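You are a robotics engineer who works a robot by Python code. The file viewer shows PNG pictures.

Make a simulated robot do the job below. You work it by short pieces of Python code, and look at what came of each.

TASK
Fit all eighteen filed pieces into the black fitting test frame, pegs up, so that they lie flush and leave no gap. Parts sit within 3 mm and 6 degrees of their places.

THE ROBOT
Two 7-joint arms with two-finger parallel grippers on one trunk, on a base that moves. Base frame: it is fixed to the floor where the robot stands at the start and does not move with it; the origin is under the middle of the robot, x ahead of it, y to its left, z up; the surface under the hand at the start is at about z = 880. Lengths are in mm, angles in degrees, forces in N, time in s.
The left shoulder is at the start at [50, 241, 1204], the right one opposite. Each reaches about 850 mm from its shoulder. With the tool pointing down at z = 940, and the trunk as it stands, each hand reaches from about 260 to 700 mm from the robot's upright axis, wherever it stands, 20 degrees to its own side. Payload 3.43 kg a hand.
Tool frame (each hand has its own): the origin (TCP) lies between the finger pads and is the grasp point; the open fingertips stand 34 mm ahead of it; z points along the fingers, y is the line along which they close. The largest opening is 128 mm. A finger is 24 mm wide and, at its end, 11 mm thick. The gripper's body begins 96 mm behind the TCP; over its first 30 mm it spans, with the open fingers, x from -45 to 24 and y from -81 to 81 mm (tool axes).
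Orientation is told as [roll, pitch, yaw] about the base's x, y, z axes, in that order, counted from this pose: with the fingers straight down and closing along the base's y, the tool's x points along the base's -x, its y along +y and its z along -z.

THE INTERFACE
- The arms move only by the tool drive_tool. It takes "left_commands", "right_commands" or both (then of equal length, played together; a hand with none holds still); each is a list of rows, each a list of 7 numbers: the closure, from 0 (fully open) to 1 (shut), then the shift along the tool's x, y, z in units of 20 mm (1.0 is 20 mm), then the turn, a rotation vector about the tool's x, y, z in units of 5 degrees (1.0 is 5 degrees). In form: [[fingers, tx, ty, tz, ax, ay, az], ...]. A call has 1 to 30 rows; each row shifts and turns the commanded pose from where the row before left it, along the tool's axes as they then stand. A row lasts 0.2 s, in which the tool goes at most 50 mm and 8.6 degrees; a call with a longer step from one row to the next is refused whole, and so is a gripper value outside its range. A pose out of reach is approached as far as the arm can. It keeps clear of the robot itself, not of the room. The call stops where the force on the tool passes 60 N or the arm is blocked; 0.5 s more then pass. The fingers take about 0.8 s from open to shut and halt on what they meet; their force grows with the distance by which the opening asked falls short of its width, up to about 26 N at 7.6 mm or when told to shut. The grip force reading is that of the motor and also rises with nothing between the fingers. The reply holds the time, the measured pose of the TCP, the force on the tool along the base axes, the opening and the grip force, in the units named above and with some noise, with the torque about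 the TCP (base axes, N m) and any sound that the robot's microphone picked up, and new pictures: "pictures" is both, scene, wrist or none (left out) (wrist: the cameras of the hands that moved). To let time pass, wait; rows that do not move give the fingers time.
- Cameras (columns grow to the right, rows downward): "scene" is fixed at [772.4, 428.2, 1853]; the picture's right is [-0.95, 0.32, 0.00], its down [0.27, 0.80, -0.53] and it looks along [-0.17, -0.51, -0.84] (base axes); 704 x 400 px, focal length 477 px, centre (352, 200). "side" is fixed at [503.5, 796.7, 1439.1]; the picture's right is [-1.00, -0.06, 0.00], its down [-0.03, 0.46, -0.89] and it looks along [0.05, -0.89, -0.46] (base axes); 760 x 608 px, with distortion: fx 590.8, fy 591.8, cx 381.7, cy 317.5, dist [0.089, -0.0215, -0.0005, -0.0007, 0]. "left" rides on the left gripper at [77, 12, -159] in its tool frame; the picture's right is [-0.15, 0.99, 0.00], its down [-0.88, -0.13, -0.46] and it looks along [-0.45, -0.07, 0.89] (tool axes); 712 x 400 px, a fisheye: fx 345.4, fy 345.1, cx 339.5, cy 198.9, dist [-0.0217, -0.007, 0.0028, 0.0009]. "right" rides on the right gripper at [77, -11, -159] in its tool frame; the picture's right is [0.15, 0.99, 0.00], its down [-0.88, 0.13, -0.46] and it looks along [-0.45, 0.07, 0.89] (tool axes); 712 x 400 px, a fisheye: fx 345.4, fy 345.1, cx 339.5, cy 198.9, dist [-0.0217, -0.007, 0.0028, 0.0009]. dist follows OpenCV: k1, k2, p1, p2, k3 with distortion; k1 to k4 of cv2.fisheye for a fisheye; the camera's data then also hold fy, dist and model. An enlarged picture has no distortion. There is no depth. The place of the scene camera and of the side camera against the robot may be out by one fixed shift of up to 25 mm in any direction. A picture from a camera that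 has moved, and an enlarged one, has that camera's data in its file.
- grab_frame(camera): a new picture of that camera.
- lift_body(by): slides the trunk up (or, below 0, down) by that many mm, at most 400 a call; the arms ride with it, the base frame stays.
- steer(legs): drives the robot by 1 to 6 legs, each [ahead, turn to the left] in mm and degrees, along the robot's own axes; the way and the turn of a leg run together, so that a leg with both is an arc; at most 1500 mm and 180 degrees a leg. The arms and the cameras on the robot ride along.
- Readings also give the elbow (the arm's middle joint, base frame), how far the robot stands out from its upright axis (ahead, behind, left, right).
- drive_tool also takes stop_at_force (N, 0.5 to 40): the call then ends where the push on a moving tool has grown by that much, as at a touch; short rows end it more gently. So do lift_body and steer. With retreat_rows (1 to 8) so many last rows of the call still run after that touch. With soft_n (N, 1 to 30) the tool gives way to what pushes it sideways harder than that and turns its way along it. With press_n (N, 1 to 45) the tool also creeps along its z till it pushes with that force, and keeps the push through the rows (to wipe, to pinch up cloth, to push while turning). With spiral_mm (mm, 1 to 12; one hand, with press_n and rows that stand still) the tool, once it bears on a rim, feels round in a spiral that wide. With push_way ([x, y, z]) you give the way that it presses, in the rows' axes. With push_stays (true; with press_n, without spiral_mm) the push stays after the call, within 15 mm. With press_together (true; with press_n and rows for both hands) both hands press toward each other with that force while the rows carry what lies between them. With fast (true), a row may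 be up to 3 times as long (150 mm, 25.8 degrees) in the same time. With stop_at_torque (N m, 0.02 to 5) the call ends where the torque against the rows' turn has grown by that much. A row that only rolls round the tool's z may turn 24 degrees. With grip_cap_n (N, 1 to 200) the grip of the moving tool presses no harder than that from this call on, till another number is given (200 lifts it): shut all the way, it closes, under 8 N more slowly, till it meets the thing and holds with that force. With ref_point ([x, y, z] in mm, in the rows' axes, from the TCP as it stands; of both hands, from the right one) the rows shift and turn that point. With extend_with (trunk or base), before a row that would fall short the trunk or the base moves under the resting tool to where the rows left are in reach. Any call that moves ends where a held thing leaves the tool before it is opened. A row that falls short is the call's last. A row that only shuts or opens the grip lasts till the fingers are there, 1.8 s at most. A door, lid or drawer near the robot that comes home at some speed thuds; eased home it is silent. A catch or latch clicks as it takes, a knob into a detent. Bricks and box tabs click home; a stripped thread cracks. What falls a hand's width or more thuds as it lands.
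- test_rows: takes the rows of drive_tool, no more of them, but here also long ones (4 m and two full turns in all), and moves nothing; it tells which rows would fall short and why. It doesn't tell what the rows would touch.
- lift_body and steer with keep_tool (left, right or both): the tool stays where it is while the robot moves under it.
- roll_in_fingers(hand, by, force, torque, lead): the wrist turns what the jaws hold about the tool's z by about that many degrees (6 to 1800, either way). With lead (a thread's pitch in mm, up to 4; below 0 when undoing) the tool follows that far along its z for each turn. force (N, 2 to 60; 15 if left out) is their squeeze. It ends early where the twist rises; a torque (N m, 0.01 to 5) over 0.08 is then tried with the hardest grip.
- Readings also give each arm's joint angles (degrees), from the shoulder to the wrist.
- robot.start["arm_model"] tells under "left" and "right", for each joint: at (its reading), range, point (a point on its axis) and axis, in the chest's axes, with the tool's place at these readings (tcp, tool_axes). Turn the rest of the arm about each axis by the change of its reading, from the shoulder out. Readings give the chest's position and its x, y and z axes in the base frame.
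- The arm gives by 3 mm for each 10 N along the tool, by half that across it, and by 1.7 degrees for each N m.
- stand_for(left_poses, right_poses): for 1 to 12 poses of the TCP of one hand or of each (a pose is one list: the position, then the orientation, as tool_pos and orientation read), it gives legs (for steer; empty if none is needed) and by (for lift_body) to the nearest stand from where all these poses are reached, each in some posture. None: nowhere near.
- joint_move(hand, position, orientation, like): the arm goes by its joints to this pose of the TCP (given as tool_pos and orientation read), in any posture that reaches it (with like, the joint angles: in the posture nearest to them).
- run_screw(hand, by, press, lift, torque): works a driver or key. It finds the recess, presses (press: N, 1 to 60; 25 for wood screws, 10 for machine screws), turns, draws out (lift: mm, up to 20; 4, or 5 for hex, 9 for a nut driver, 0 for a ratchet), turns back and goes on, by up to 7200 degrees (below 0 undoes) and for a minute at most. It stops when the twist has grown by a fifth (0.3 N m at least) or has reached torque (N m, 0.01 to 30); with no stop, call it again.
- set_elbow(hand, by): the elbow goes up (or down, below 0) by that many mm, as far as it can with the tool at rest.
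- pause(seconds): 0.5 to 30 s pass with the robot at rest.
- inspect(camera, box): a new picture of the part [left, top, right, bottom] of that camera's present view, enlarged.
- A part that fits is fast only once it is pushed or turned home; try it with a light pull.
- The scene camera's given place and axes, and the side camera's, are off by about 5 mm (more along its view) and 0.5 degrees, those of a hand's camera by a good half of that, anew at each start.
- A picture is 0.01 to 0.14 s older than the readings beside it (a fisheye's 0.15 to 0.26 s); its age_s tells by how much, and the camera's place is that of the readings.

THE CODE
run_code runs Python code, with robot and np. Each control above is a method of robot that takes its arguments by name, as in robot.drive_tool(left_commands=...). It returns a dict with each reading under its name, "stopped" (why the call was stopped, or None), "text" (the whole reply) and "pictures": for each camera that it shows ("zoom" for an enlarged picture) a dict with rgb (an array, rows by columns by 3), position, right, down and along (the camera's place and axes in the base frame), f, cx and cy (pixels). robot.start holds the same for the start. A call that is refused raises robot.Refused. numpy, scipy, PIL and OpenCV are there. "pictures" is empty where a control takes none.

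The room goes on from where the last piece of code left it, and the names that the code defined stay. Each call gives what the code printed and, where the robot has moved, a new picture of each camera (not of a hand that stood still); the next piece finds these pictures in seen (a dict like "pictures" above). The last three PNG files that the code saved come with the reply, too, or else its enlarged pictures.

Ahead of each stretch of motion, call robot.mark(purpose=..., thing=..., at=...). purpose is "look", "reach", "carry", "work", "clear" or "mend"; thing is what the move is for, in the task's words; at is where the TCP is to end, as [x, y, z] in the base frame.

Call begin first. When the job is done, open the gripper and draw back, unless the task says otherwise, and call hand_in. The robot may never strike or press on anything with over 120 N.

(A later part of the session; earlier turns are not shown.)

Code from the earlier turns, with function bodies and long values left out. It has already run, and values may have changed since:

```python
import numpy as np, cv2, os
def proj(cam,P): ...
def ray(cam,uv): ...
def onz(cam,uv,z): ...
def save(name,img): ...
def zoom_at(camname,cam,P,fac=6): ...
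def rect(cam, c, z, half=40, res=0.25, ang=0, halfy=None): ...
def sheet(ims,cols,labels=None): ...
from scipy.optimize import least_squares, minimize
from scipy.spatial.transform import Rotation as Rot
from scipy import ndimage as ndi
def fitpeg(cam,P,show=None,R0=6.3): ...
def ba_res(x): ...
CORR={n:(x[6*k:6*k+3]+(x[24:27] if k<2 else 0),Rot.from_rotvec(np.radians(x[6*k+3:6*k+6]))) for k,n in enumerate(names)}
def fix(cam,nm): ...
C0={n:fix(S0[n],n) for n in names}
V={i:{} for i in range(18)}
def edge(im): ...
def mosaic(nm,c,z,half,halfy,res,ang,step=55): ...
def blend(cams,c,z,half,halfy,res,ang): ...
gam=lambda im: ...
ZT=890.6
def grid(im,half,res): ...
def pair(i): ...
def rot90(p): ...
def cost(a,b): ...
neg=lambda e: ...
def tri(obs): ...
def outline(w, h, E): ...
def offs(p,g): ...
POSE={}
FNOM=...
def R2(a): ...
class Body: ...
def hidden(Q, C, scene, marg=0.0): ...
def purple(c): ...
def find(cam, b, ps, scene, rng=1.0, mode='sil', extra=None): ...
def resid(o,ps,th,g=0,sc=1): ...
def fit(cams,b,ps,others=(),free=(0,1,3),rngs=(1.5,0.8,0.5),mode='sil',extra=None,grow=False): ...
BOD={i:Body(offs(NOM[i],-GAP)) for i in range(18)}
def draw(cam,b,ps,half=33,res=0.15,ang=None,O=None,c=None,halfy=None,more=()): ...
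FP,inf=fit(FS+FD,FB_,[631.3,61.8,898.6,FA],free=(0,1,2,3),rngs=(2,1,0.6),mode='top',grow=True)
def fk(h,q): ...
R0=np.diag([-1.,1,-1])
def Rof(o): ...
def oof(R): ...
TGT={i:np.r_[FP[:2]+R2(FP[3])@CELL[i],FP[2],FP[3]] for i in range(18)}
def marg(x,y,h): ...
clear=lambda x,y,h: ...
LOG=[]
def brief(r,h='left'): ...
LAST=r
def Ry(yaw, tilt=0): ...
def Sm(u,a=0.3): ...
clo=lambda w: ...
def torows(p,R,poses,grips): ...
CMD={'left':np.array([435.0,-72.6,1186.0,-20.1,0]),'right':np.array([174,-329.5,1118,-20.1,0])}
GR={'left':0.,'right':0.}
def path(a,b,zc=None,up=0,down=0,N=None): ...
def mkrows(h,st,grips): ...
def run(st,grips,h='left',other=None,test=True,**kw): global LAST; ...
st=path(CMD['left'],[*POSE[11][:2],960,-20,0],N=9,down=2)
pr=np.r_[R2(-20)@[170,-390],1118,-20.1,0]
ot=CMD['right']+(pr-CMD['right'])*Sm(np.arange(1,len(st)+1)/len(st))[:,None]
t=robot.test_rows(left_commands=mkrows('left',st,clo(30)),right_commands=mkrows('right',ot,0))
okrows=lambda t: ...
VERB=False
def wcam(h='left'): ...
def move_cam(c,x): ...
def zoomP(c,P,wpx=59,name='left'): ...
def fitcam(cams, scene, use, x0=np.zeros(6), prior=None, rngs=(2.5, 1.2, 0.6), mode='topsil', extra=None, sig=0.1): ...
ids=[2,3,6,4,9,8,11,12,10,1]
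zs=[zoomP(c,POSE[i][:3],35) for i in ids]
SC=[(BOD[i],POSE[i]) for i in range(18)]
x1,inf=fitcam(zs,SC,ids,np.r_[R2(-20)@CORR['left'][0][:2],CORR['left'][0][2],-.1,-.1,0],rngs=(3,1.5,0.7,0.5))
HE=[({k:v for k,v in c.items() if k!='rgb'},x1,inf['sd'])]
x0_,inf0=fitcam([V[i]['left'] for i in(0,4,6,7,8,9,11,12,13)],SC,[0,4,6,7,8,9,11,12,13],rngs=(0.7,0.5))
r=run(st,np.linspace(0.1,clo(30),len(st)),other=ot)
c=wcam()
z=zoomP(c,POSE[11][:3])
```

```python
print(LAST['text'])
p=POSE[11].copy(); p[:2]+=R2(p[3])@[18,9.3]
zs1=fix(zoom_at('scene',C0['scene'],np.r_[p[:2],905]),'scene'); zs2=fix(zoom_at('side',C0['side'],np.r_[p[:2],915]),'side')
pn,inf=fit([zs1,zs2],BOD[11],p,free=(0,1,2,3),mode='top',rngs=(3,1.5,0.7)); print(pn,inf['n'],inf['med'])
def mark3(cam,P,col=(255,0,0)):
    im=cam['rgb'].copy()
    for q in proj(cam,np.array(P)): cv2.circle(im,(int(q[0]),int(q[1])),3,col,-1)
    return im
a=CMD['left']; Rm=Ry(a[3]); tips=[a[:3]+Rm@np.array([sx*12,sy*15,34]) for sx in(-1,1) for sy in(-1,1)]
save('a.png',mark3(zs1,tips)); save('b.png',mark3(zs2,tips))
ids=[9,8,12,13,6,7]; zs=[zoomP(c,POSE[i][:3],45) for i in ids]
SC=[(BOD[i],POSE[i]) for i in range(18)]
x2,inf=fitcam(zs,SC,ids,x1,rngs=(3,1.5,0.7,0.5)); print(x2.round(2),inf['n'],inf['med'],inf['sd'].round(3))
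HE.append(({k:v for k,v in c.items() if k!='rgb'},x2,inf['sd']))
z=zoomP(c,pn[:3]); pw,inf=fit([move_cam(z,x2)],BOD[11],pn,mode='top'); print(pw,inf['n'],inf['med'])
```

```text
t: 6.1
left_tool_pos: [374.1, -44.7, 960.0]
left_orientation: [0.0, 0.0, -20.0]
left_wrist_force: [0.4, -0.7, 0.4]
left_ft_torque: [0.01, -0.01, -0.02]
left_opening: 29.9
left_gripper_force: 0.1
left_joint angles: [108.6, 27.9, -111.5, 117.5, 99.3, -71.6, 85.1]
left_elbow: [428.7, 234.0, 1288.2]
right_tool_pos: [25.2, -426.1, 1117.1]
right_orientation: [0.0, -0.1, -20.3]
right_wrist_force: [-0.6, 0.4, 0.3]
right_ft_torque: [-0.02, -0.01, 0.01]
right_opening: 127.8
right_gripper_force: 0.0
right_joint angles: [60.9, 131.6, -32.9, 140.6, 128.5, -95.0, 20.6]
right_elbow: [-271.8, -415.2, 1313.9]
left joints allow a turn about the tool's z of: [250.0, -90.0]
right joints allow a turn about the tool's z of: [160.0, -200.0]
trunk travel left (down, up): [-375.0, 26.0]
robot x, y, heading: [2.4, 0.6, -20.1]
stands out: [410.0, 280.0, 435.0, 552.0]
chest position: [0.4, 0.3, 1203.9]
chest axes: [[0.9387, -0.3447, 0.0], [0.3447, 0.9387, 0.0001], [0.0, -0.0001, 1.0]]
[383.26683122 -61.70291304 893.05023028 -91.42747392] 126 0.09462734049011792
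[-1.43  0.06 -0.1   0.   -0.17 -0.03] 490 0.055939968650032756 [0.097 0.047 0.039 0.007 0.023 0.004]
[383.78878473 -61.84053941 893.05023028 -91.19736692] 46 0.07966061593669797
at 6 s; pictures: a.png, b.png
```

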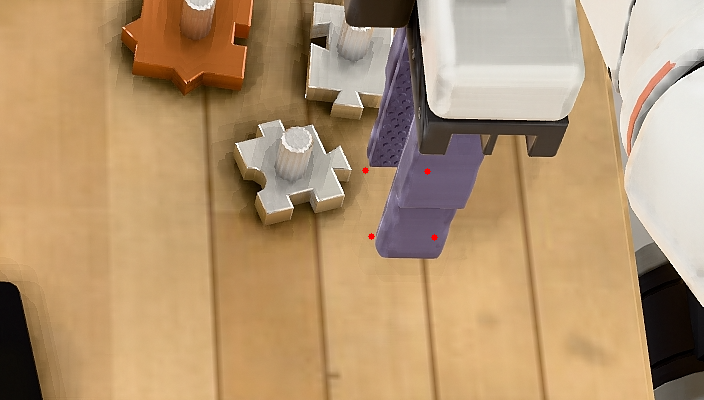

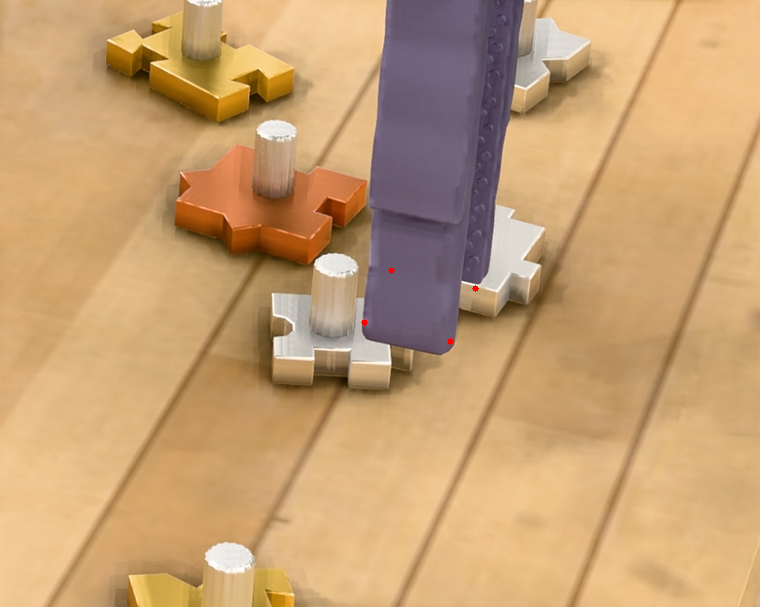

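```python
zw=move_cam(z,x2)
for z0 in(890.6,893):
    q=pn.copy();q[2]=z0
    for cam in(zs1,zs2,zw):
        qq=q.copy(); qq[:2]=onz(cam,proj(cam,pn[:3]),z0)[:2]
        pp,inf=fit([cam],BOD[11],qq,mode='topsil',rngs=(2,1,.6)); print(z0,pp.round(2),inf['n'],round(inf['med'],3))
pp,inf=fit([zs1,zs2,zw],BOD[11],pn,free=(0,1,2,3),mode='topsil',rngs=(1.5,1,.6)); print(pp,inf['n'],inf['med'])
save('a.png',sheet([draw(cam,BOD[11],pp,30,0.12,O=inf['O']) for cam in(zs1,zs2,zw)],3))
for i in(8,9):
    q,inf=fit([zs1,zs2],BOD[i],POSE[i],free=(0,1,2,3),mode='topsil',rngs=(1.5,1,.6)); print(i,q.round(2),POSE[i].round(2),inf['n'])
```

```text
890.6 [382.   -62.79 890.6  -92.7 ] 25 0.05
890.6 [382.71 -66.01 890.6  -92.66] 31 0.096
890.6 [383.13 -62.15 890.6  -88.8 ] 34 0.095
893 [382.92 -61.53 893.   -92.51] 25 0.053
893 [383.62 -62.34 893.   -93.37] 30 0.103
893 [383.52 -61.72 893.   -90.43] 34 0.079
[383.97722    -61.77097912 892.87009001 -91.86389793] 92 0.09257776254491817
8 [ 402.15 -169.73  890.16 -299.09] [ 402.28 -169.34  890.6  -299.17] 120
9 [ 344.55 -138.8   890.58 -117.17] [ 344.86 -138.55  890.6  -117.22] 53
at 6 s; pictures: a.png
```

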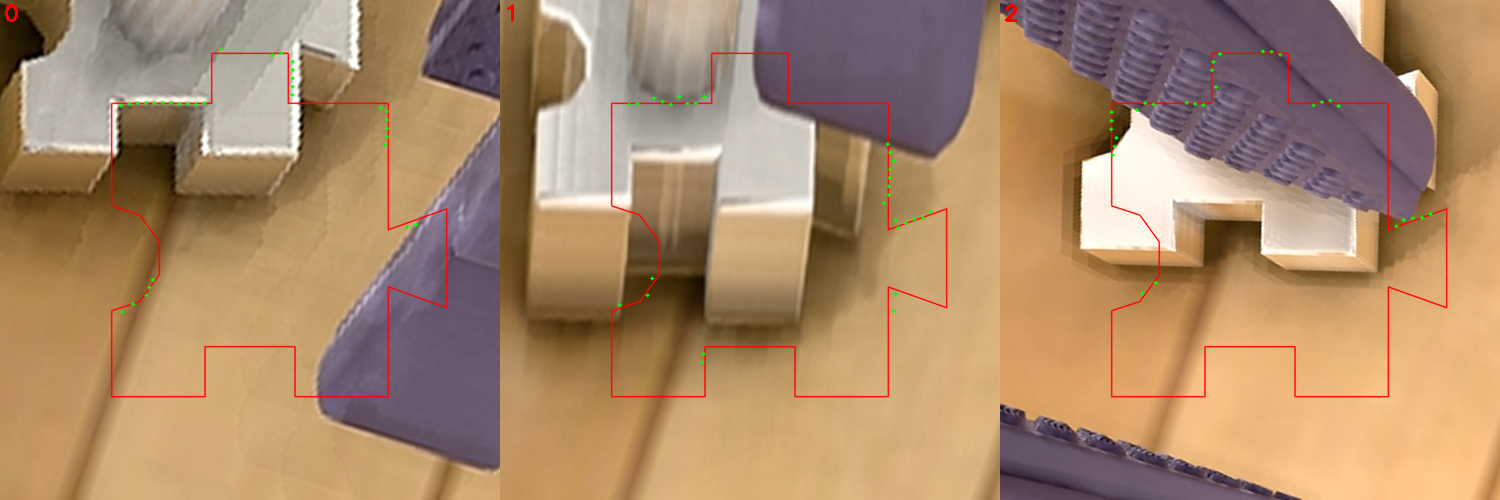

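```python
print(tri([(zs1,(296,138)),(zs2,(335,264))]))
ims=[]
g=np.array([393,-88,890.6,-93.])
for k in range(2):
    c=wcam(); zw2=move_cam(zoomP(c,g[:3]),x2)
    a1=fix(zoom_at('scene',C0['scene'],g[:3]),'scene'); a2=fix(zoom_at('side',C0['side'],g[:3]),'side')
    ims+=[draw(cam,BOD[11],g,45,0.22) for cam in(a1,a2,zw2)]
    print(c['position'],c['age_s'])
save('a.png',sheet(ims,3)); save('b.png',c['rgb'])
```

```text
(array([391. , -95.6, 908.1]), [np.float64(0.3), np.float64(0.3)])
[ 304.    -7.2 1120.3] 0.199
[ 304.    -7.2 1120.3] 0.199
at 6 s; pictures: a.png, b.png
```

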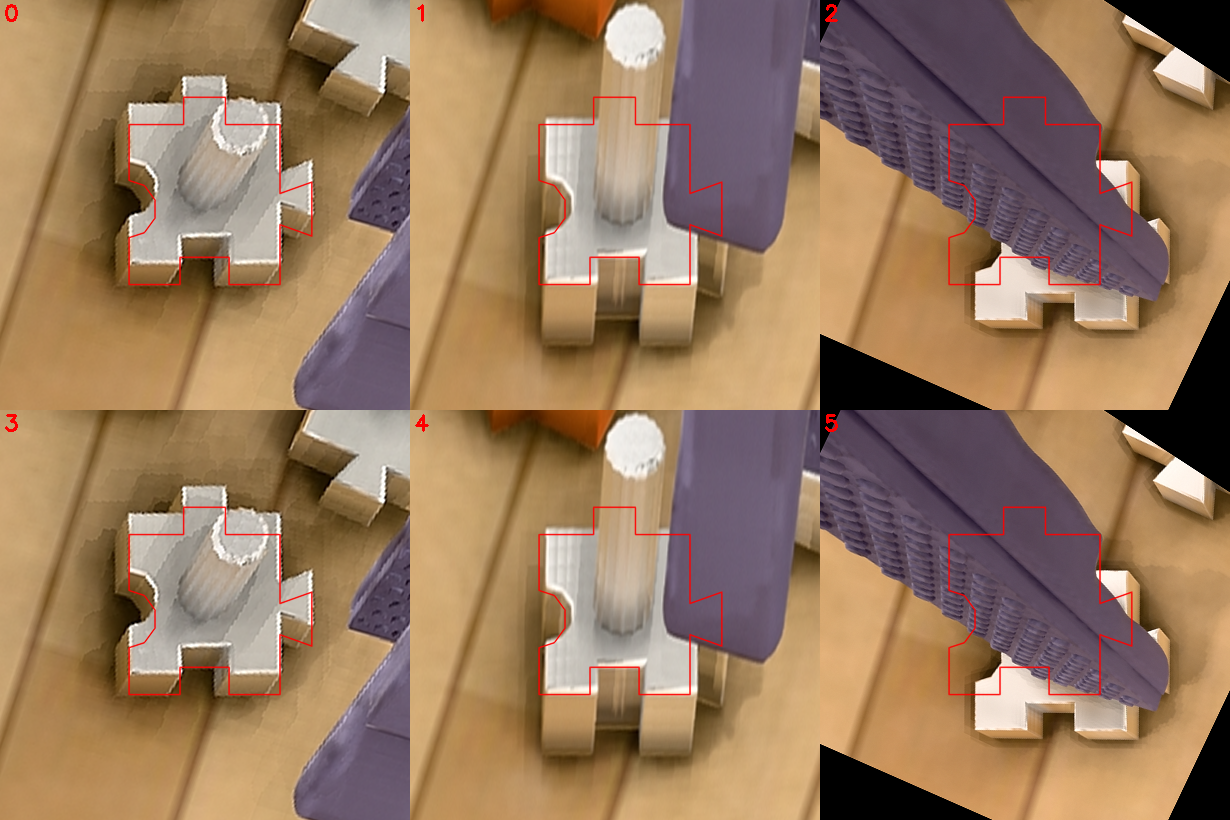

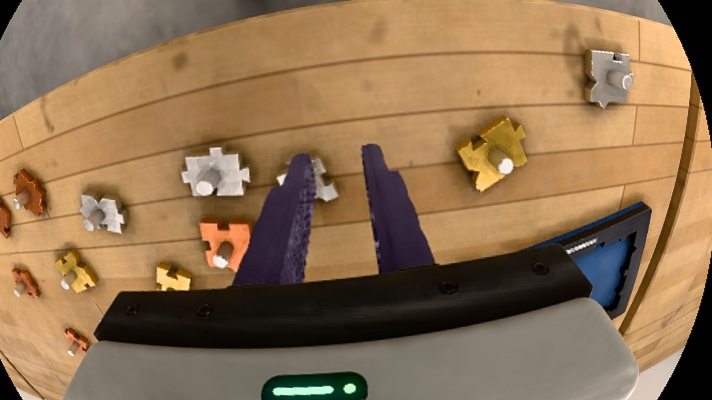

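```python
robot.mark(purpose='mend',thing='filed piece that slid on the table (wait for it to rest)',at=[float(v) for v in CMD['left'][:3]])
r=robot.pause(seconds=1.0); brief(r); LAST=r
c=wcam(); zw2=move_cam(zoomP(c,g[:3]),x2)
a1=fix(zoom_at('scene',C0['scene'],g[:3]),'scene'); a2=fix(zoom_at('side',C0['side'],g[:3]),'side')
save('a.png',sheet([draw(cam,BOD[11],g,45,0.22) for cam in(a1,a2,zw2)],3)); print(c['position'])
```

```text
t 7.2 stop None pos [374.0, -44.5, 960.1] ori [0.0, 0.0, -20.0] F [0.9, -0.2, 0.3] T [0.02, 0.02, 0.02] open 29.9 0.0 q [108.7, 27.9, -111.4, 117.5, 99.3, -71.6, 85.1] chest [0.4, 0.4, 1203.9]
[ 304.    -7.2 1120.5]
at 7 s; pictures: scene, side, a.png
```

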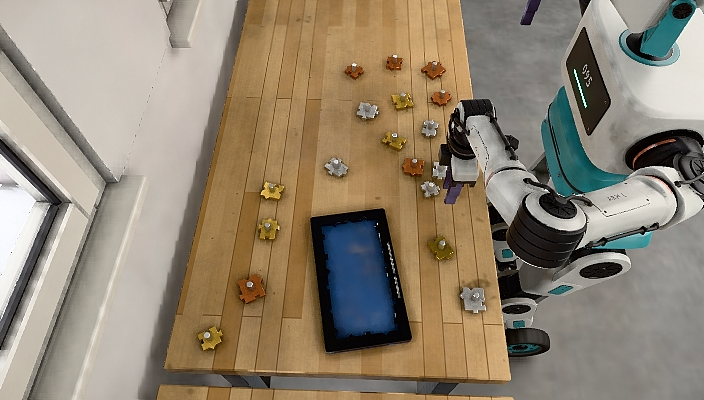

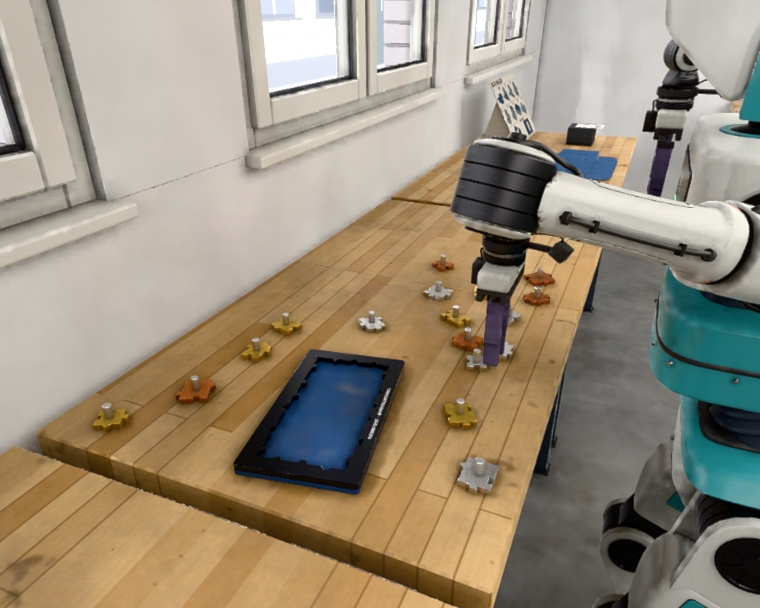

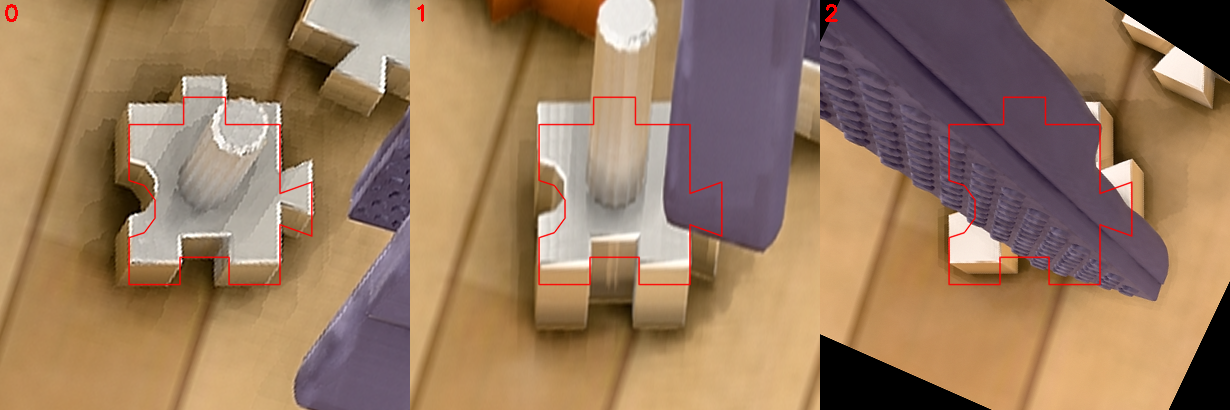

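```python
pp,inf=fit([a1,a2],BOD[11],[392.8,-92.8,ZT,-93],mode='top',rngs=(1.5,1,.6)); print(pp,inf['n'],inf['med']); POSE[11]=pp
robot.mark(purpose='reach',thing='filed piece (small silver, for row 2 column 2)',at=[float(pp[0]),float(pp[1]),928])
st=path(CMD['left'],[pp[0]+0.5,pp[1],928,-20,0],N=3,down=3); 
st[:,2]=[960,959,955,944,933,928]; print(st.round(1))
r=run(st,clo(30))
c=wcam(); z=move_cam(zoomP(c,pp[:3]),x2); q,inf=fit([z],BOD[11],pp,mode='top',rngs=(2,1,.6)); print(q,inf['n'],inf['med'])
a2=fix(zoom_at('side',C0['side'],pp[:3]),'side')
save('a.png',draw(z,BOD[11],q,35,0.1,O=inf['O'],ang=-20)); save('b.png',a2['rgb'])
```

```text
[392.72310855 -92.71093309 890.6        -92.61199609] 244 0.1599947369059726
[[378.7 -57.9 960.  -20.    0. ]
 [387.6 -79.3 959.  -20.    0. ]
 [393.2 -92.7 955.  -20.    0. ]
 [393.2 -92.7 944.  -20.    0. ]
 [393.2 -92.7 933.  -20.    0. ]
 [393.2 -92.7 928.  -20.    0. ]]
cmd [393.22 -92.71 928.   -20.     0.  ]
t 8.9 stop None pos [391.7, -92.4, 928.2] ori [0.0, -0.1, -20.0] F [0.0, 0.0, -0.4] T [0.02, -0.04, 0.01] open 29.9 0.1 q [103.9, 19.1, -112.5, 105.3, 98.5, -69.6, 82.1] chest [-0.2, 0.3, 1201.6]
[392.54605711 -94.07358943 890.6        -93.16565803] 114 0.08215340569876306
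at 9 s; pictures: scene, left, side, a.png, b.png
```

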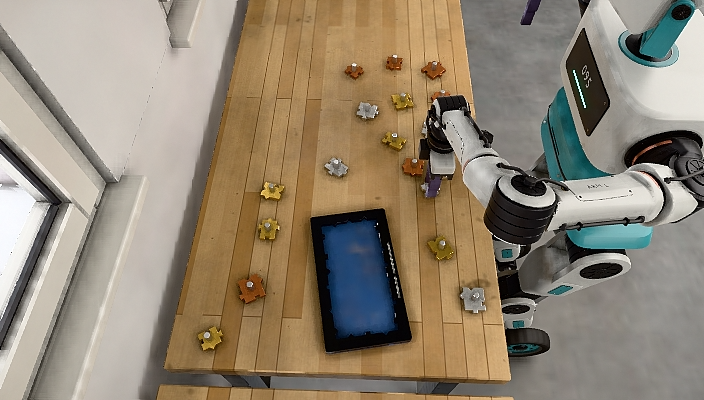

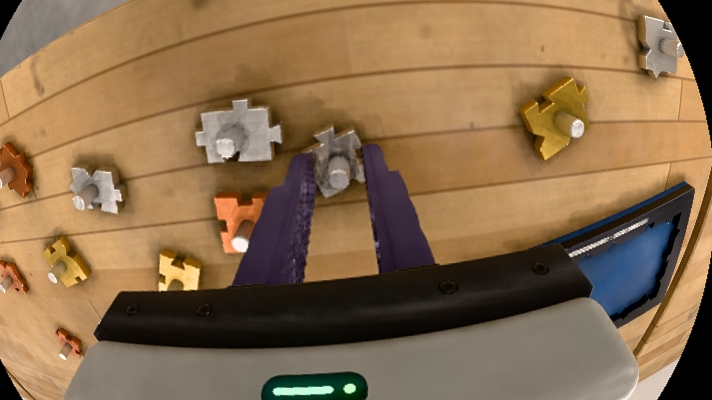

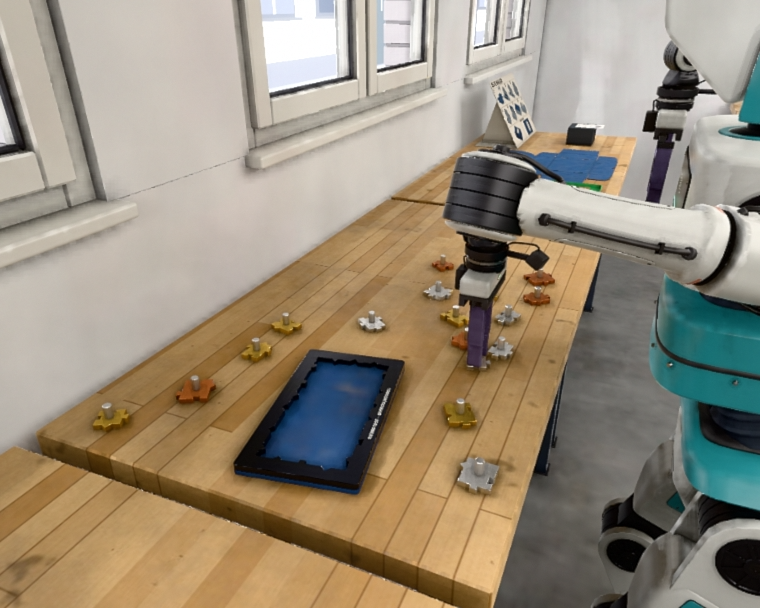

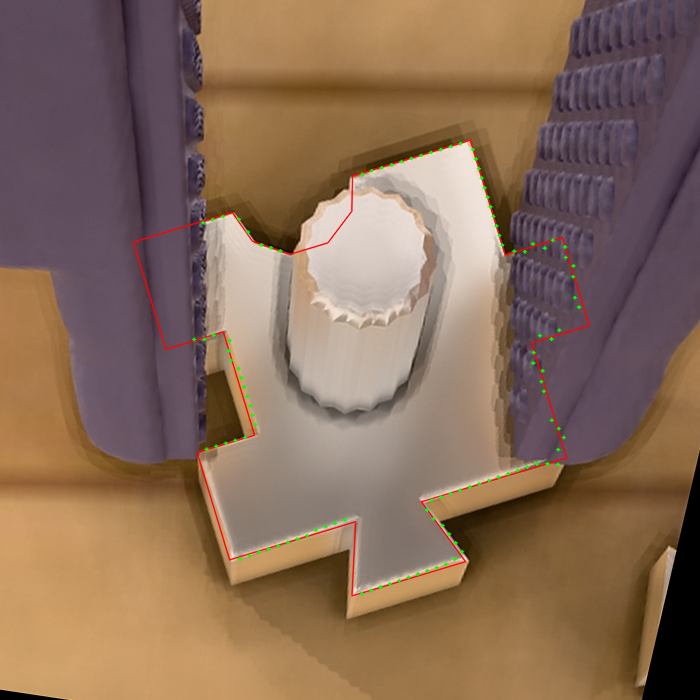

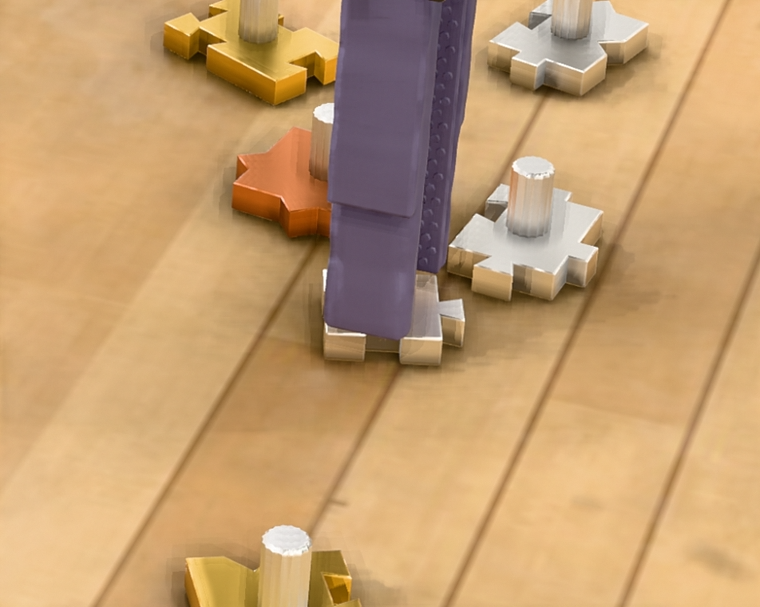

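```python
def purple(c): return (c[...,2]>c[...,1]+7)&(c[...,0]>c[...,1]+2)&(c.max(-1)<200)
r=run([CMD['left']]*2,1.0,test=False)
c=wcam(); z=zoomP(c,pp[:3],55); print(c['position'],c['age_s'],z['f'])
ids=[9,8,12,6,7]; zs=[zoomP(c,POSE[i][:3],45) for i in ids]
SC=[(BOD[i],POSE[i]) for i in range(18)]
x3,inf=fitcam(zs,SC,ids,x2,rngs=(3,1.5,0.7,0.5)); print(x3.round(2),inf['n'],inf['med'],inf['sd'].round(3))
HE.append(({k:v for k,v in c.items() if k!='rgb'},x3,inf['sd']))
z=move_cam(z,x3)
for mode in('top','topsil','crease','sil'):
    q,inf=fit([z],BOD[11],pp,mode=mode,rngs=(1.5,.8,.5)); print(mode,q.round(2),inf['n'],round(inf['med'],3))
m=purple(z['rgb'].astype(float)); o=z['rgb'].copy(); o[m]=(o[m]*0.5+np.array([0,120,0])).astype(np.uint8)
save('a.png',draw(z,BOD[11],q,35,0.1,O=inf['O'],ang=-20)); save('b.png',o); ZG=z
```

```text
cmd [393.22 -92.71 928.   -20.     0.  ]
t 9.8 stop None pos [391.7, -92.3, 928.2] ori [0.0, -0.1, -20.0] F [0.2, -0.1, 0.5] T [-0.03, -0.01, 0.0] open 12.0 26.0 q [103.9, 19.2, -112.5, 105.3, 98.5, -69.6, 82.1] chest [-0.2, 0.4, 1201.6]
[ 325.   -56.4 1087.3] 0.202 2159.4
[-1.32  2.01  1.67 -0.09 -0.11  0.01] 394 0.0560812666216773 [0.087 0.055 0.034 0.011 0.023 0.005]
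top [392.61 -92.97 890.6  -92.64] 55 0.058
topsil [392.5  -92.87 890.6  -92.27] 19 0.027
crease [392.45 -99.95 890.6  -93.68] 39 0.064
sil [392.75 -92.93 890.6  -92.86] 75 0.008
at 10 s; pictures: scene, left, side, a.png, b.png
```

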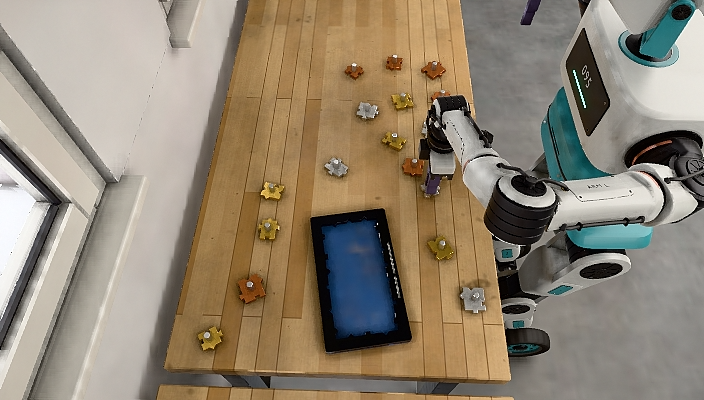

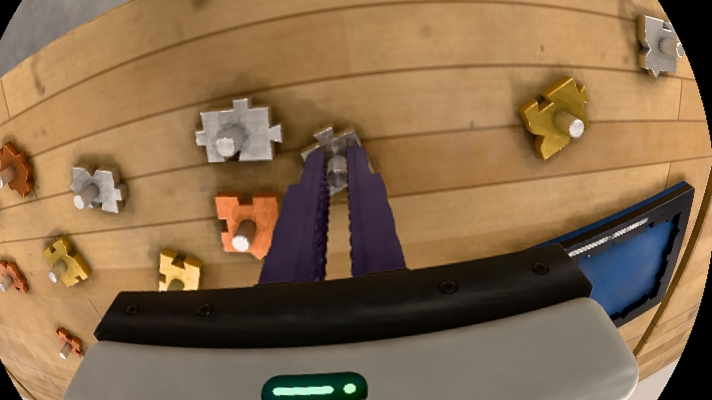

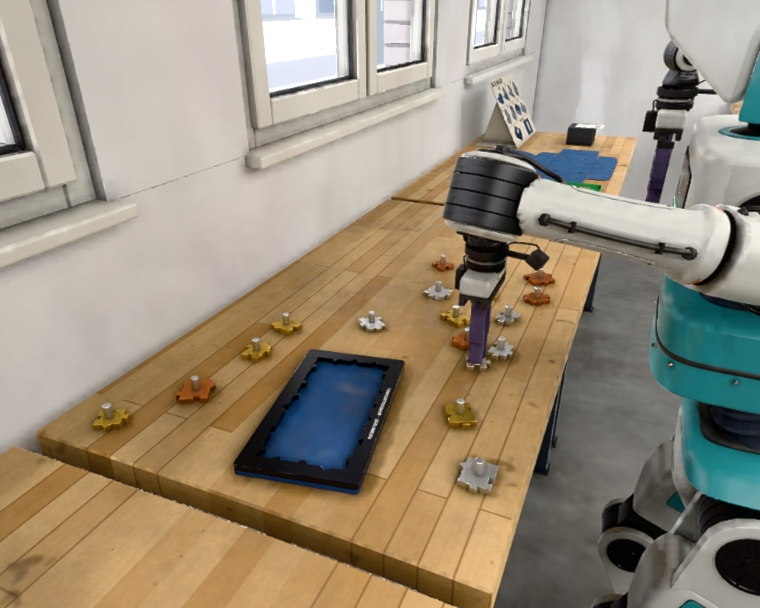

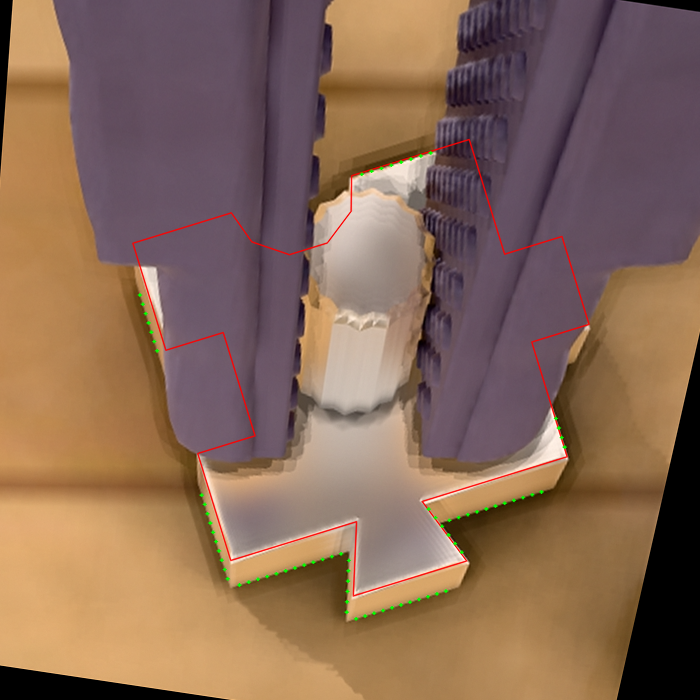

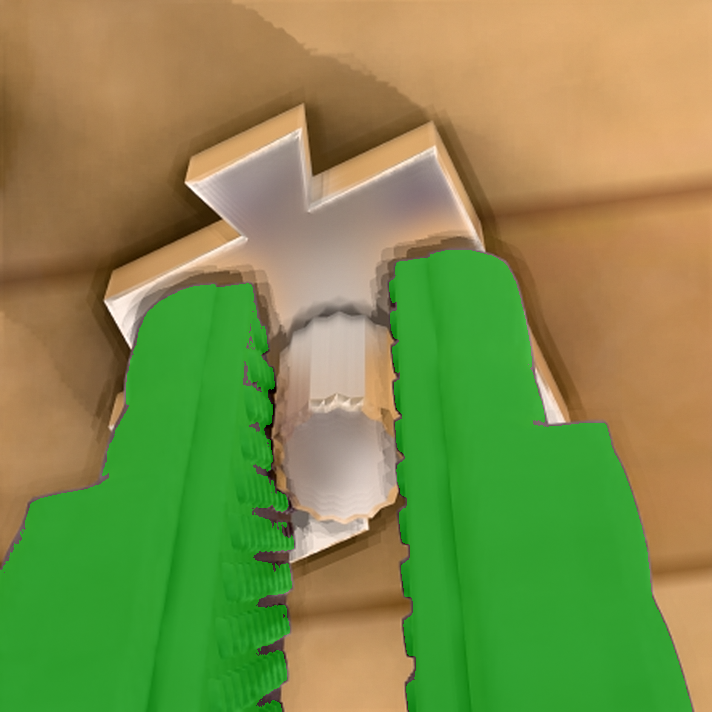

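```python
def camR(c): return np.array([c['right'],c['down'],c['along']]).T
HELD={}
def sethold(i,cam,q):
    R=camR(cam); HELD.update(i=i,p=R.T@(q[:3]-cam['position']),R=R.T@Rot.from_euler('z',q[3],degrees=True).as_matrix(),q=q.copy(),cmd=CMD['left'].copy())
def predheld(cam):
    R=camR(cam); M=R@HELD['R']; return np.r_[cam['position']+R@HELD['p'],np.degrees(np.arctan2(M[1,0],M[0,0]))],np.degrees(np.arccos(np.clip(M[2,2],-1,1)))
wrap=lambda a:(a+180)%360-180
def aimcmd(q,cmd,t,turn=None):
    d=wrap(t[3]-q[3]) if turn is None else turn+wrap(t[3]-q[3]-turn)
    return np.r_[t[:2]+R2(d)@(cmd[:2]-q[:2]),cmd[2]+t[2]-q[2],cmd[3]+d,cmd[4]]
sethold(11,z,q)
hov=TGT[11]+[0,0,13,0]; b=aimcmd(q,CMD['left'],hov)
st=path(CMD['left'],b,zc=980,up=2,down=2); st=np.vstack([st,st[-1]]); print(st.round(1))
robot.mark(purpose='carry',thing='filed piece (small silver) into row 2 column 2 of the frame',at=[float(b[0]),float(b[1]),936])
r=run(st,1.0)
c=wcam(); print(c['position'])
```

```text
[[393.2 -92.7 935.7 -20.    0. ]
 [393.2 -92.7 954.  -20.    0. ]
 [397.1 -89.1 972.3 -18.5   0. ]
 [408.9 -78.4 980.  -13.9   0. ]
 [428.5 -60.5 980.   -6.5   0. ]
 [453.7 -37.5 980.    1.4   0. ]
 [479.2 -14.3 980.    9.4   0. ]
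 [504.7   9.  980.   17.3   0. ]
 [530.2  32.2 980.   25.3   0. ]
 [555.7  55.5 980.   33.2   0. ]
 [581.2  78.7 980.   41.1   0. ]
 [606.4 101.8 980.   49.1   0. ]
 [626.  119.6 980.   56.5   0. ]
 [637.8 130.4 975.3  61.1   0. ]
 [641.7 133.9 964.4  62.6   0. ]
 [641.7 133.9 953.4  62.6   0. ]
 [641.7 133.9 948.7  62.6   0. ]
 [641.7 133.9 948.7  62.6   0. ]]
cmd [641.68 133.95 948.73  62.58   0.  ]
t 13.6 stop None pos [643.3, 134.5, 948.2] ori [-0.2, 0.1, 62.6] F [0.5, 0.0, -1.6] T [0.02, -0.03, 0.01] open 12.0 25.7 q [104.8, 44.2, -119.2, 72.0, 106.4, -75.6, 105.7] chest [-0.2, 0.8, 1202.2]
[ 595.8   71.2 1109.2]
at 14 s; pictures: scene, left, side
```

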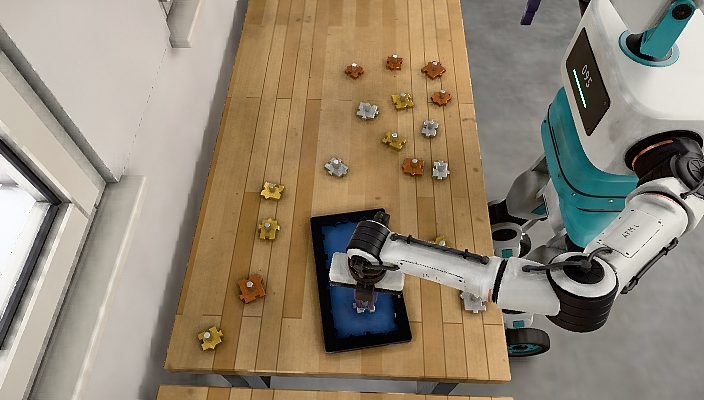

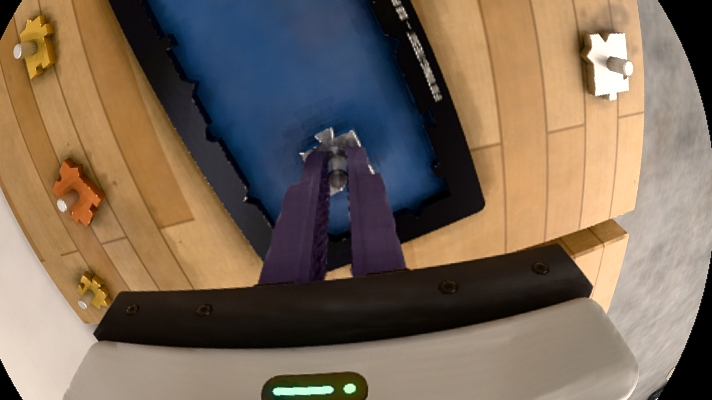

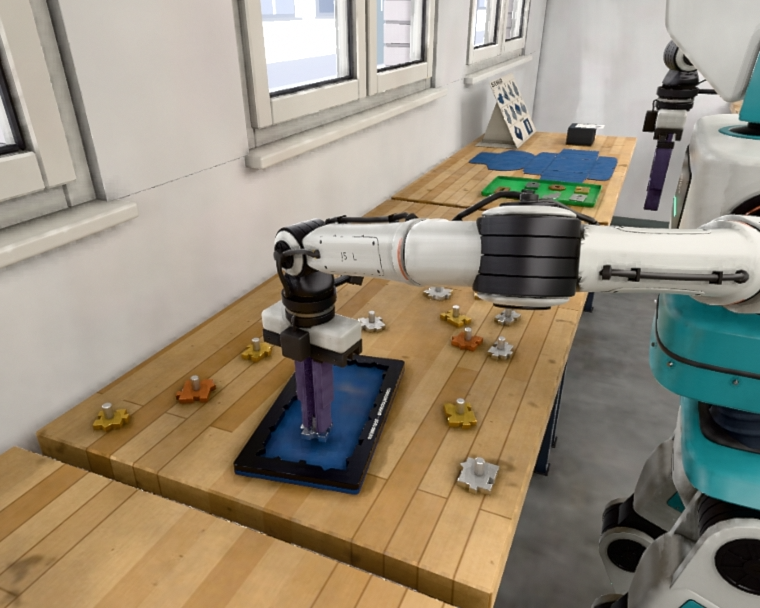

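```python
FP0=FP.copy()
def W3(l,z=None): return np.r_[FP[:2]+R2(FP[3])@np.array(l,float),FP[2] if z is None else z]
pts=[(-64,20),(-64,70),(-64,120),(-20,132),(64,120),(64,70),(64,20),(64,-20)]
zf=[zoomP(c,W3(l),59) for l in pts]
zp=zoomP(c,hov[:3],55)
save('a.png',sheet([cv2.resize(gam(z_['rgb']).astype(np.uint8),(500,500)) for z_ in zf[:6]],3))
save('b.png',zp['rgb'])
a1=fix(zoom_at('scene',C0['scene'],hov[:3]),'scene'); a2=fix(zoom_at('side',C0['side'],hov[:3]),'side')
save('c.png',np.vstack([cv2.resize(a1['rgb'],(760,432)),a2['rgb']]))
```

```text
at 14 s; pictures: a.png, b.png, c.png
```

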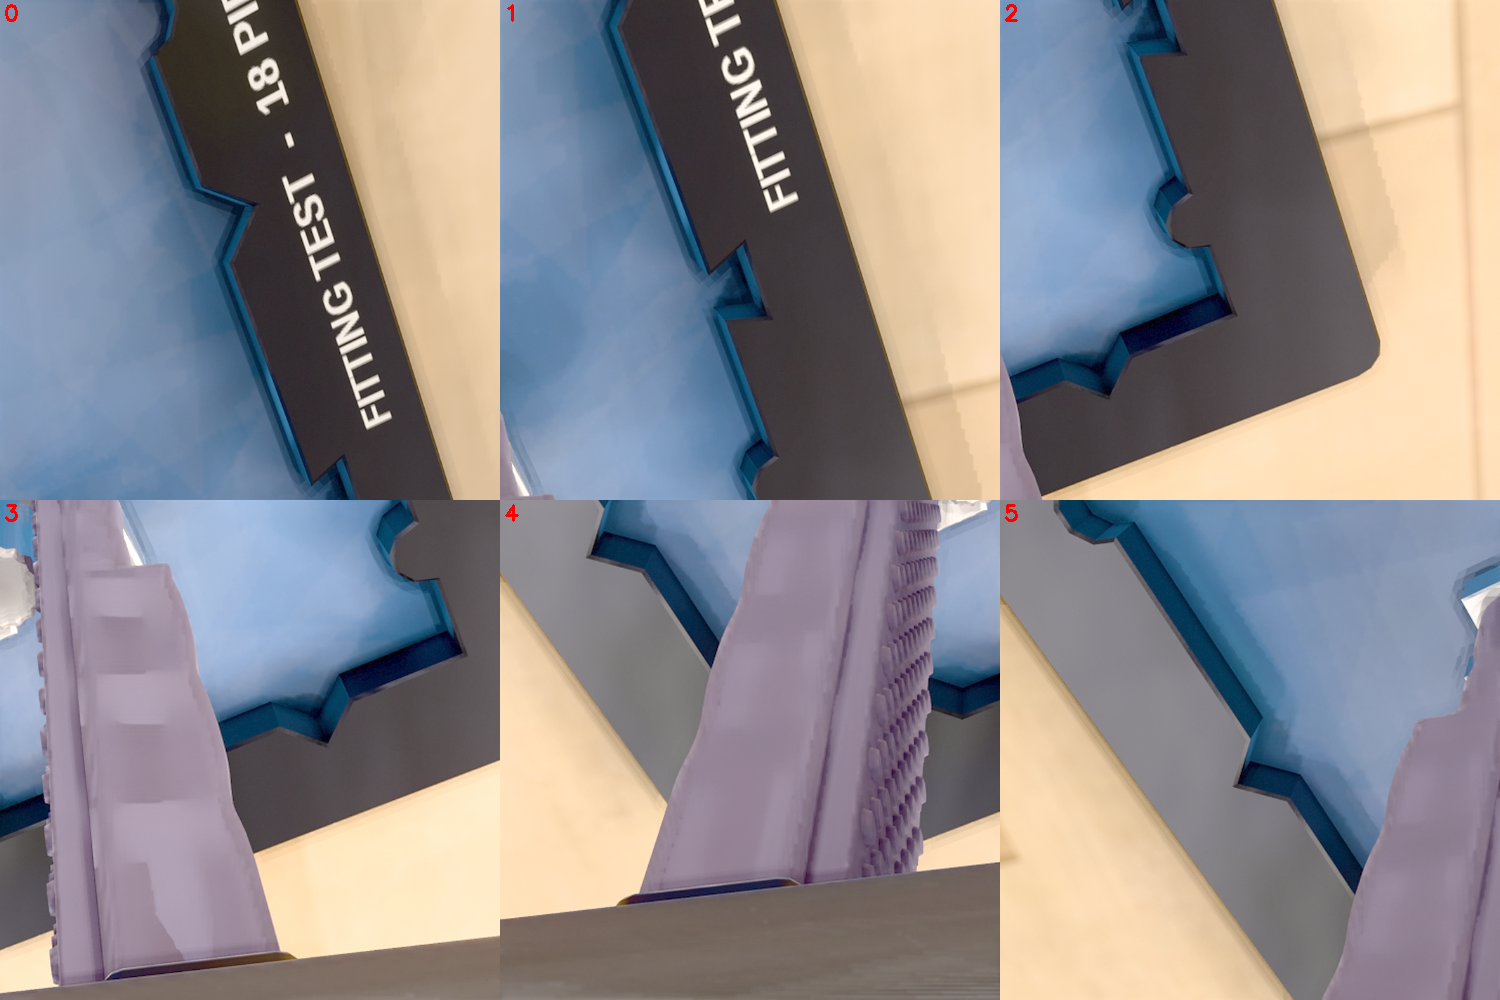

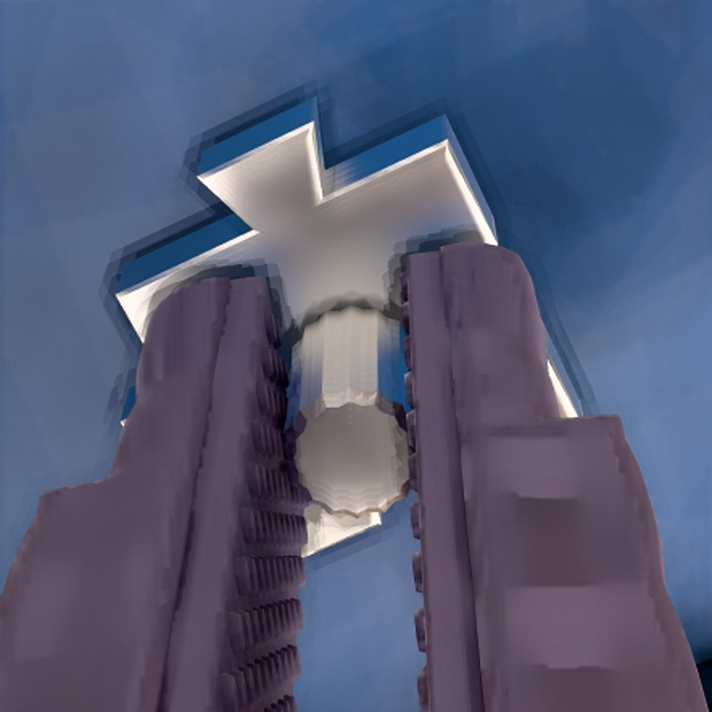

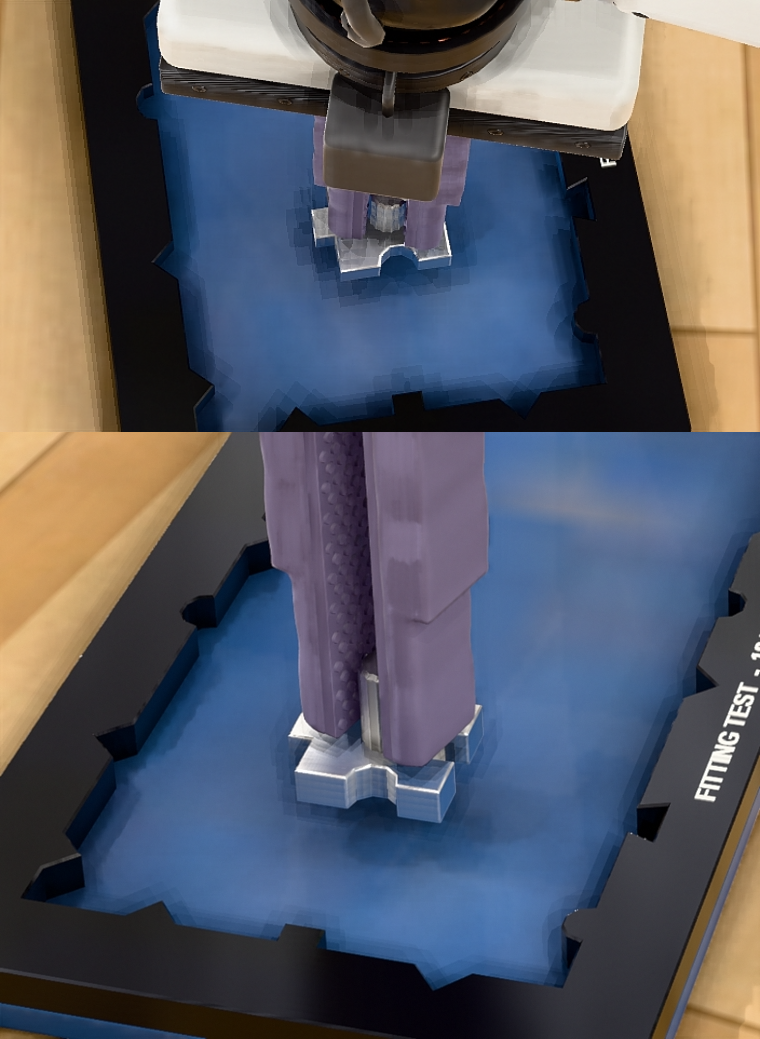

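```python
# finger / gripper mask in the camera's own normalised plane
def norm_xy(cam,Q):
    d=Q-cam['position']; return np.stack([d@cam['right']/(d@cam['along']),d@cam['down']/(d@cam['along'])],-1)
gx=np.arange(-2.5,2.5,0.002); gy=np.arange(-1.6,1.2,0.002); GX,GY=np.meshgrid(gx,gy)
def lookup(cam,m):
    P=cam['position']+GX[...,None]*cam['right']+GY[...,None]*cam['down']+cam['along']
    uv=proj(cam,P).astype(np.float32); return cv2.remap(m.astype(np.uint8),uv[...,0],uv[...,1],cv2.INTER_NEAREST,borderValue=2)
mf=np.zeros((400,712),np.uint8)
cv2.fillPoly(mf,[np.array([(300,165),(298,180),(286,183),(256,286),(330,282),(333,165)]),np.array([(344,165),(348,280),(409,272),(385,172),(372,165)]),np.array([(0,400),(0,345),(88,330),(116,286),(330,274),(545,240),(578,233),(596,255),(712,330),(712,400)])],1)
mz=ndi.binary_dilation(ndi.binary_closing(ndi.binary_opening(purple(ZG['rgb'].astype(float)),iterations=2),iterations=6,border_value=1),iterations=9)
A=lookup(c,mf);B=lookup(ZG,mz); MASKC=np.where((B<2)&(GY<0.06),B,np.minimum(A,1))>0
def maskfn(cam,M=None):
    M=MASKC if M is None else M
    def f(Q,C):
        d=Q-C; n=np.stack([d@cam['right'],d@cam['down']],-1)/(d@cam['along'])[:,None]
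        return ndi.map_coordinates(M.view(np.uint8),[(n[:,1]+1.6)/0.002,(n[:,0]+2.5)/0.002],order=0,cval=1)>0
    return f
purple0=purple
def purple(c): return np.zeros(c.shape[:-1],bool)
def chroma(cam):
    g=gam(cam['rgb'].astype(np.float32)); o=dict(cam); o['rgb']=np.repeat(((g[...,2]-g[...,0])*1.2)[...,None],3,2); return o
def rrect(a,b,r=7):
    return np.array([(a,-b+r),(a,b-r),(a-r,b),(-a+r,b),(-a,b-r),(-a,-b+r),(-a+r,-b),(a-r,-b)],float)
class Outer(Body):
    def __init__(s,a,b):
        Body.__init__(s,rrect(a,b),th=0.01,step=2.0); k=s.K%2==0; s.P,s.N,s.K=s.P[k],s.N[k],s.K[k]
FO=Outer(88,156); FI=Body(FNOM,hole=True,step=1.0)
def solvecam(O,x,x0,prior,fs,sig=0.1):
    Rc=Rot.from_rotvec(np.radians(x[3:6])).inv(); xc=x.copy()
    def f(y):
        R=Rot.from_rotvec(np.radians(y[3:6]))*Rc; r=[]
        for o in O:
            q=dict(o);q['d']=R.apply(o['d']);q['C']=o['C']+y[:3]-xc[:3]; r.append(resid(q,o['ps'],o['b'].th)*o['w'])
        r=np.concatenate(r); r=np.sign(r)*fs*np.sqrt(np.log1p((r/fs)**2))
        return np.r_[r,(y-x0)/prior*sig*3]
    return least_squares(f,x)
PLACED={}
def framecam(cams,x0,held=None,rngs=(3,1.5,0.7,0.5),prior=np.array([3,3,3,.15,.15,.3]),M=None,wrist=True,pieces=True):
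    x=np.array(x0,float); x0=x.copy(); ch=[chroma(c)['rgb'] for c in cams]
    sc=[(FI,FP)]+[(BOD[j],p) for j,p in PLACED.items()]+([held] if held else [])
    for rng in rngs:
        O=[]
        for c0,cr in zip(cams,ch):
            c=move_cam(c0,x); ex=maskfn(c,M) if wrist else None; c2=dict(c);c2['rgb']=cr
            def ex2(Q,C):
                h=ex(Q,C) if ex else np.zeros(len(Q),bool)
                for j,p in PLACED.items(): h|=BOD[j].dist((Q[:,:2]-p[:2])@R2(p[3]))<3
                return h
            L=[(c,FO,FP,'topsil',ex,sc[1:]),(c2,FI,FP,'top',ex2,sc)]
            if pieces and rng<1:
                for j,p in PLACED.items():
                    uv=proj(c,p[:3]); H,W=c['rgb'].shape[:2]
                    if -200<uv[0]<W+200 and -200<uv[1]<H+200: L.append((c,BOD[j],p,'top',ex,[s for s in sc[1:] if np.linalg.norm(s[1][:2]-p[:2])<75]))
            for cc,b,ps,mode,e,s_ in L:
                o=find(cc,b,ps,s_,min(rng,0.45) if b not in(FO,FI) else rng,mode,e)
                if o is not None and len(o['P']): o['b']=b;o['ps']=ps;o['cam0']=c0;O.append(o)
        s=solvecam(O,x,x0,prior,max(0.08,rng*0.15)); xl=x; x=s.x
    return x,dict(O=O,n=len(s.fun),med=float(np.median(np.abs(s.fun))),sd=np.sqrt(np.diag(np.linalg.pinv(s.jac.T@s.jac)))*0.1)
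def segres(O,b):
    O=[o for o in O if o['b'] is b]; K=np.concatenate([o['K'] for o in O]); r=np.concatenate([resid(o,o['ps'],b.th) for o in O])
    return {int(k):round(float(np.median(r[K==k])),2) for k in np.unique(K) if (K==k).sum()>2}
xh,inf=framecam(zf,np.r_[0,0,0,0,0,0.],held=(BOD[11],hov)); print(xh.round(2),inf['n'],inf['med'],inf['sd'].round(3))
print(segres(inf['O'],FO),segres(inf['O'],FI))
z=move_cam(zp,xh); qp,tl=predheld(z); print('pred',qp.round(2),tl,'target',hov.round(2))
for mode in('top','sil'):
    q,i2=fit([z],BOD[11],qp,mode=mode,rngs=(.8,.5),extra=maskfn(z)); print(mode,q.round(2),i2['n'],round(i2['med'],3))
q,i2=fit([z],BOD[11],qp,mode='top',rngs=(.8,.5),extra=maskfn(z),grow=True); print('grow',q.round(2),i2['g'],i2['med'])
for cam,nm in((a1,'scene'),(a2,'side')):
    xs,i3=framecam([cam],np.zeros(6),wrist=False,rngs=(1,.5),prior=np.array([1,1,.01,.001,.001,.001])); print(nm,xs.round(2),segres(i3['O'],FO))
    q3,i3=fit([move_cam(cam,xs)],BOD[11],qp,mode='top',rngs=(1,.5)); print(q3.round(2),i3['n'])
save('a.png',draw(z,BOD[11],q,35,0.1,O=i2['O'],ang=62))
ims=[move_cam(z_,xh) for z_ in zf]
im=gam(blend(ims,FP,FP[2],100,165,.22,FP[3])).astype(np.uint8).copy()
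for o in inf['O']:
    l=(o['F'][:,:2]-FP[:2])@R2(FP[3])
    for a_ in l: cv2.circle(im,(int((165-a_[1])/.22),int((100-a_[0])/.22)),1,(255,0,0),-1)
save('b.png',im)
```

```text
[-2.99 -1.23  2.92  0.1  -0.07 -0.01] 1086 0.07442621510019554 [0.081 0.067 0.033 0.015 0.02  0.007]
{0: -0.12, 2: -0.14, 4: -0.13} {0: -0.11, 1: -0.33, 2: -0.33, 4: 0.02, 5: 0.04, 6: -0.14, 7: -0.04, 8: -0.07, 9: -0.47, 10: -0.21, 11: 0.04, 13: -0.03, 14: -0.01, 43: 0.01, 44: -0.38, 45: 0.1, 46: -0.1, 47: -0.01, 48: -0.12, 49: -0.06, 50: -0.01, 52: -0.08, 53: -0.01, 54: -0.01, 55: -0.08, 56: -0.06, 57: -0.19, 58: 0.02, 59: -0.08, 65: -0.14, 66: -0.05, 70: -0.08, 71: -0.15, 72: -0.07, 73: -0.07}
pred [639.56 133.1  913.54 -10.24] 0.42427845761228533 target [641.84 133.45 911.33 -10.28]
top [639.71 132.75 913.54 -10.15] 54 0.031
sil [639.51 133.09 913.54 -10.19] 74 0.01
grow [639.68 132.78 913.54 -10.19] 0.03363810886201032 0.02464046670596629
scene [-0.5  -0.25  0.   -0.    0.    0.  ] {0: 0.14, 4: -0.14}
[639.22 133.83 913.54 -10.12] 81
side [ 0.05 -0.22  0.   -0.   -0.    0.  ] {0: -0.47}
[638.61 132.88 913.54  -8.72] 83
at 14 s; pictures: a.png, b.png
```

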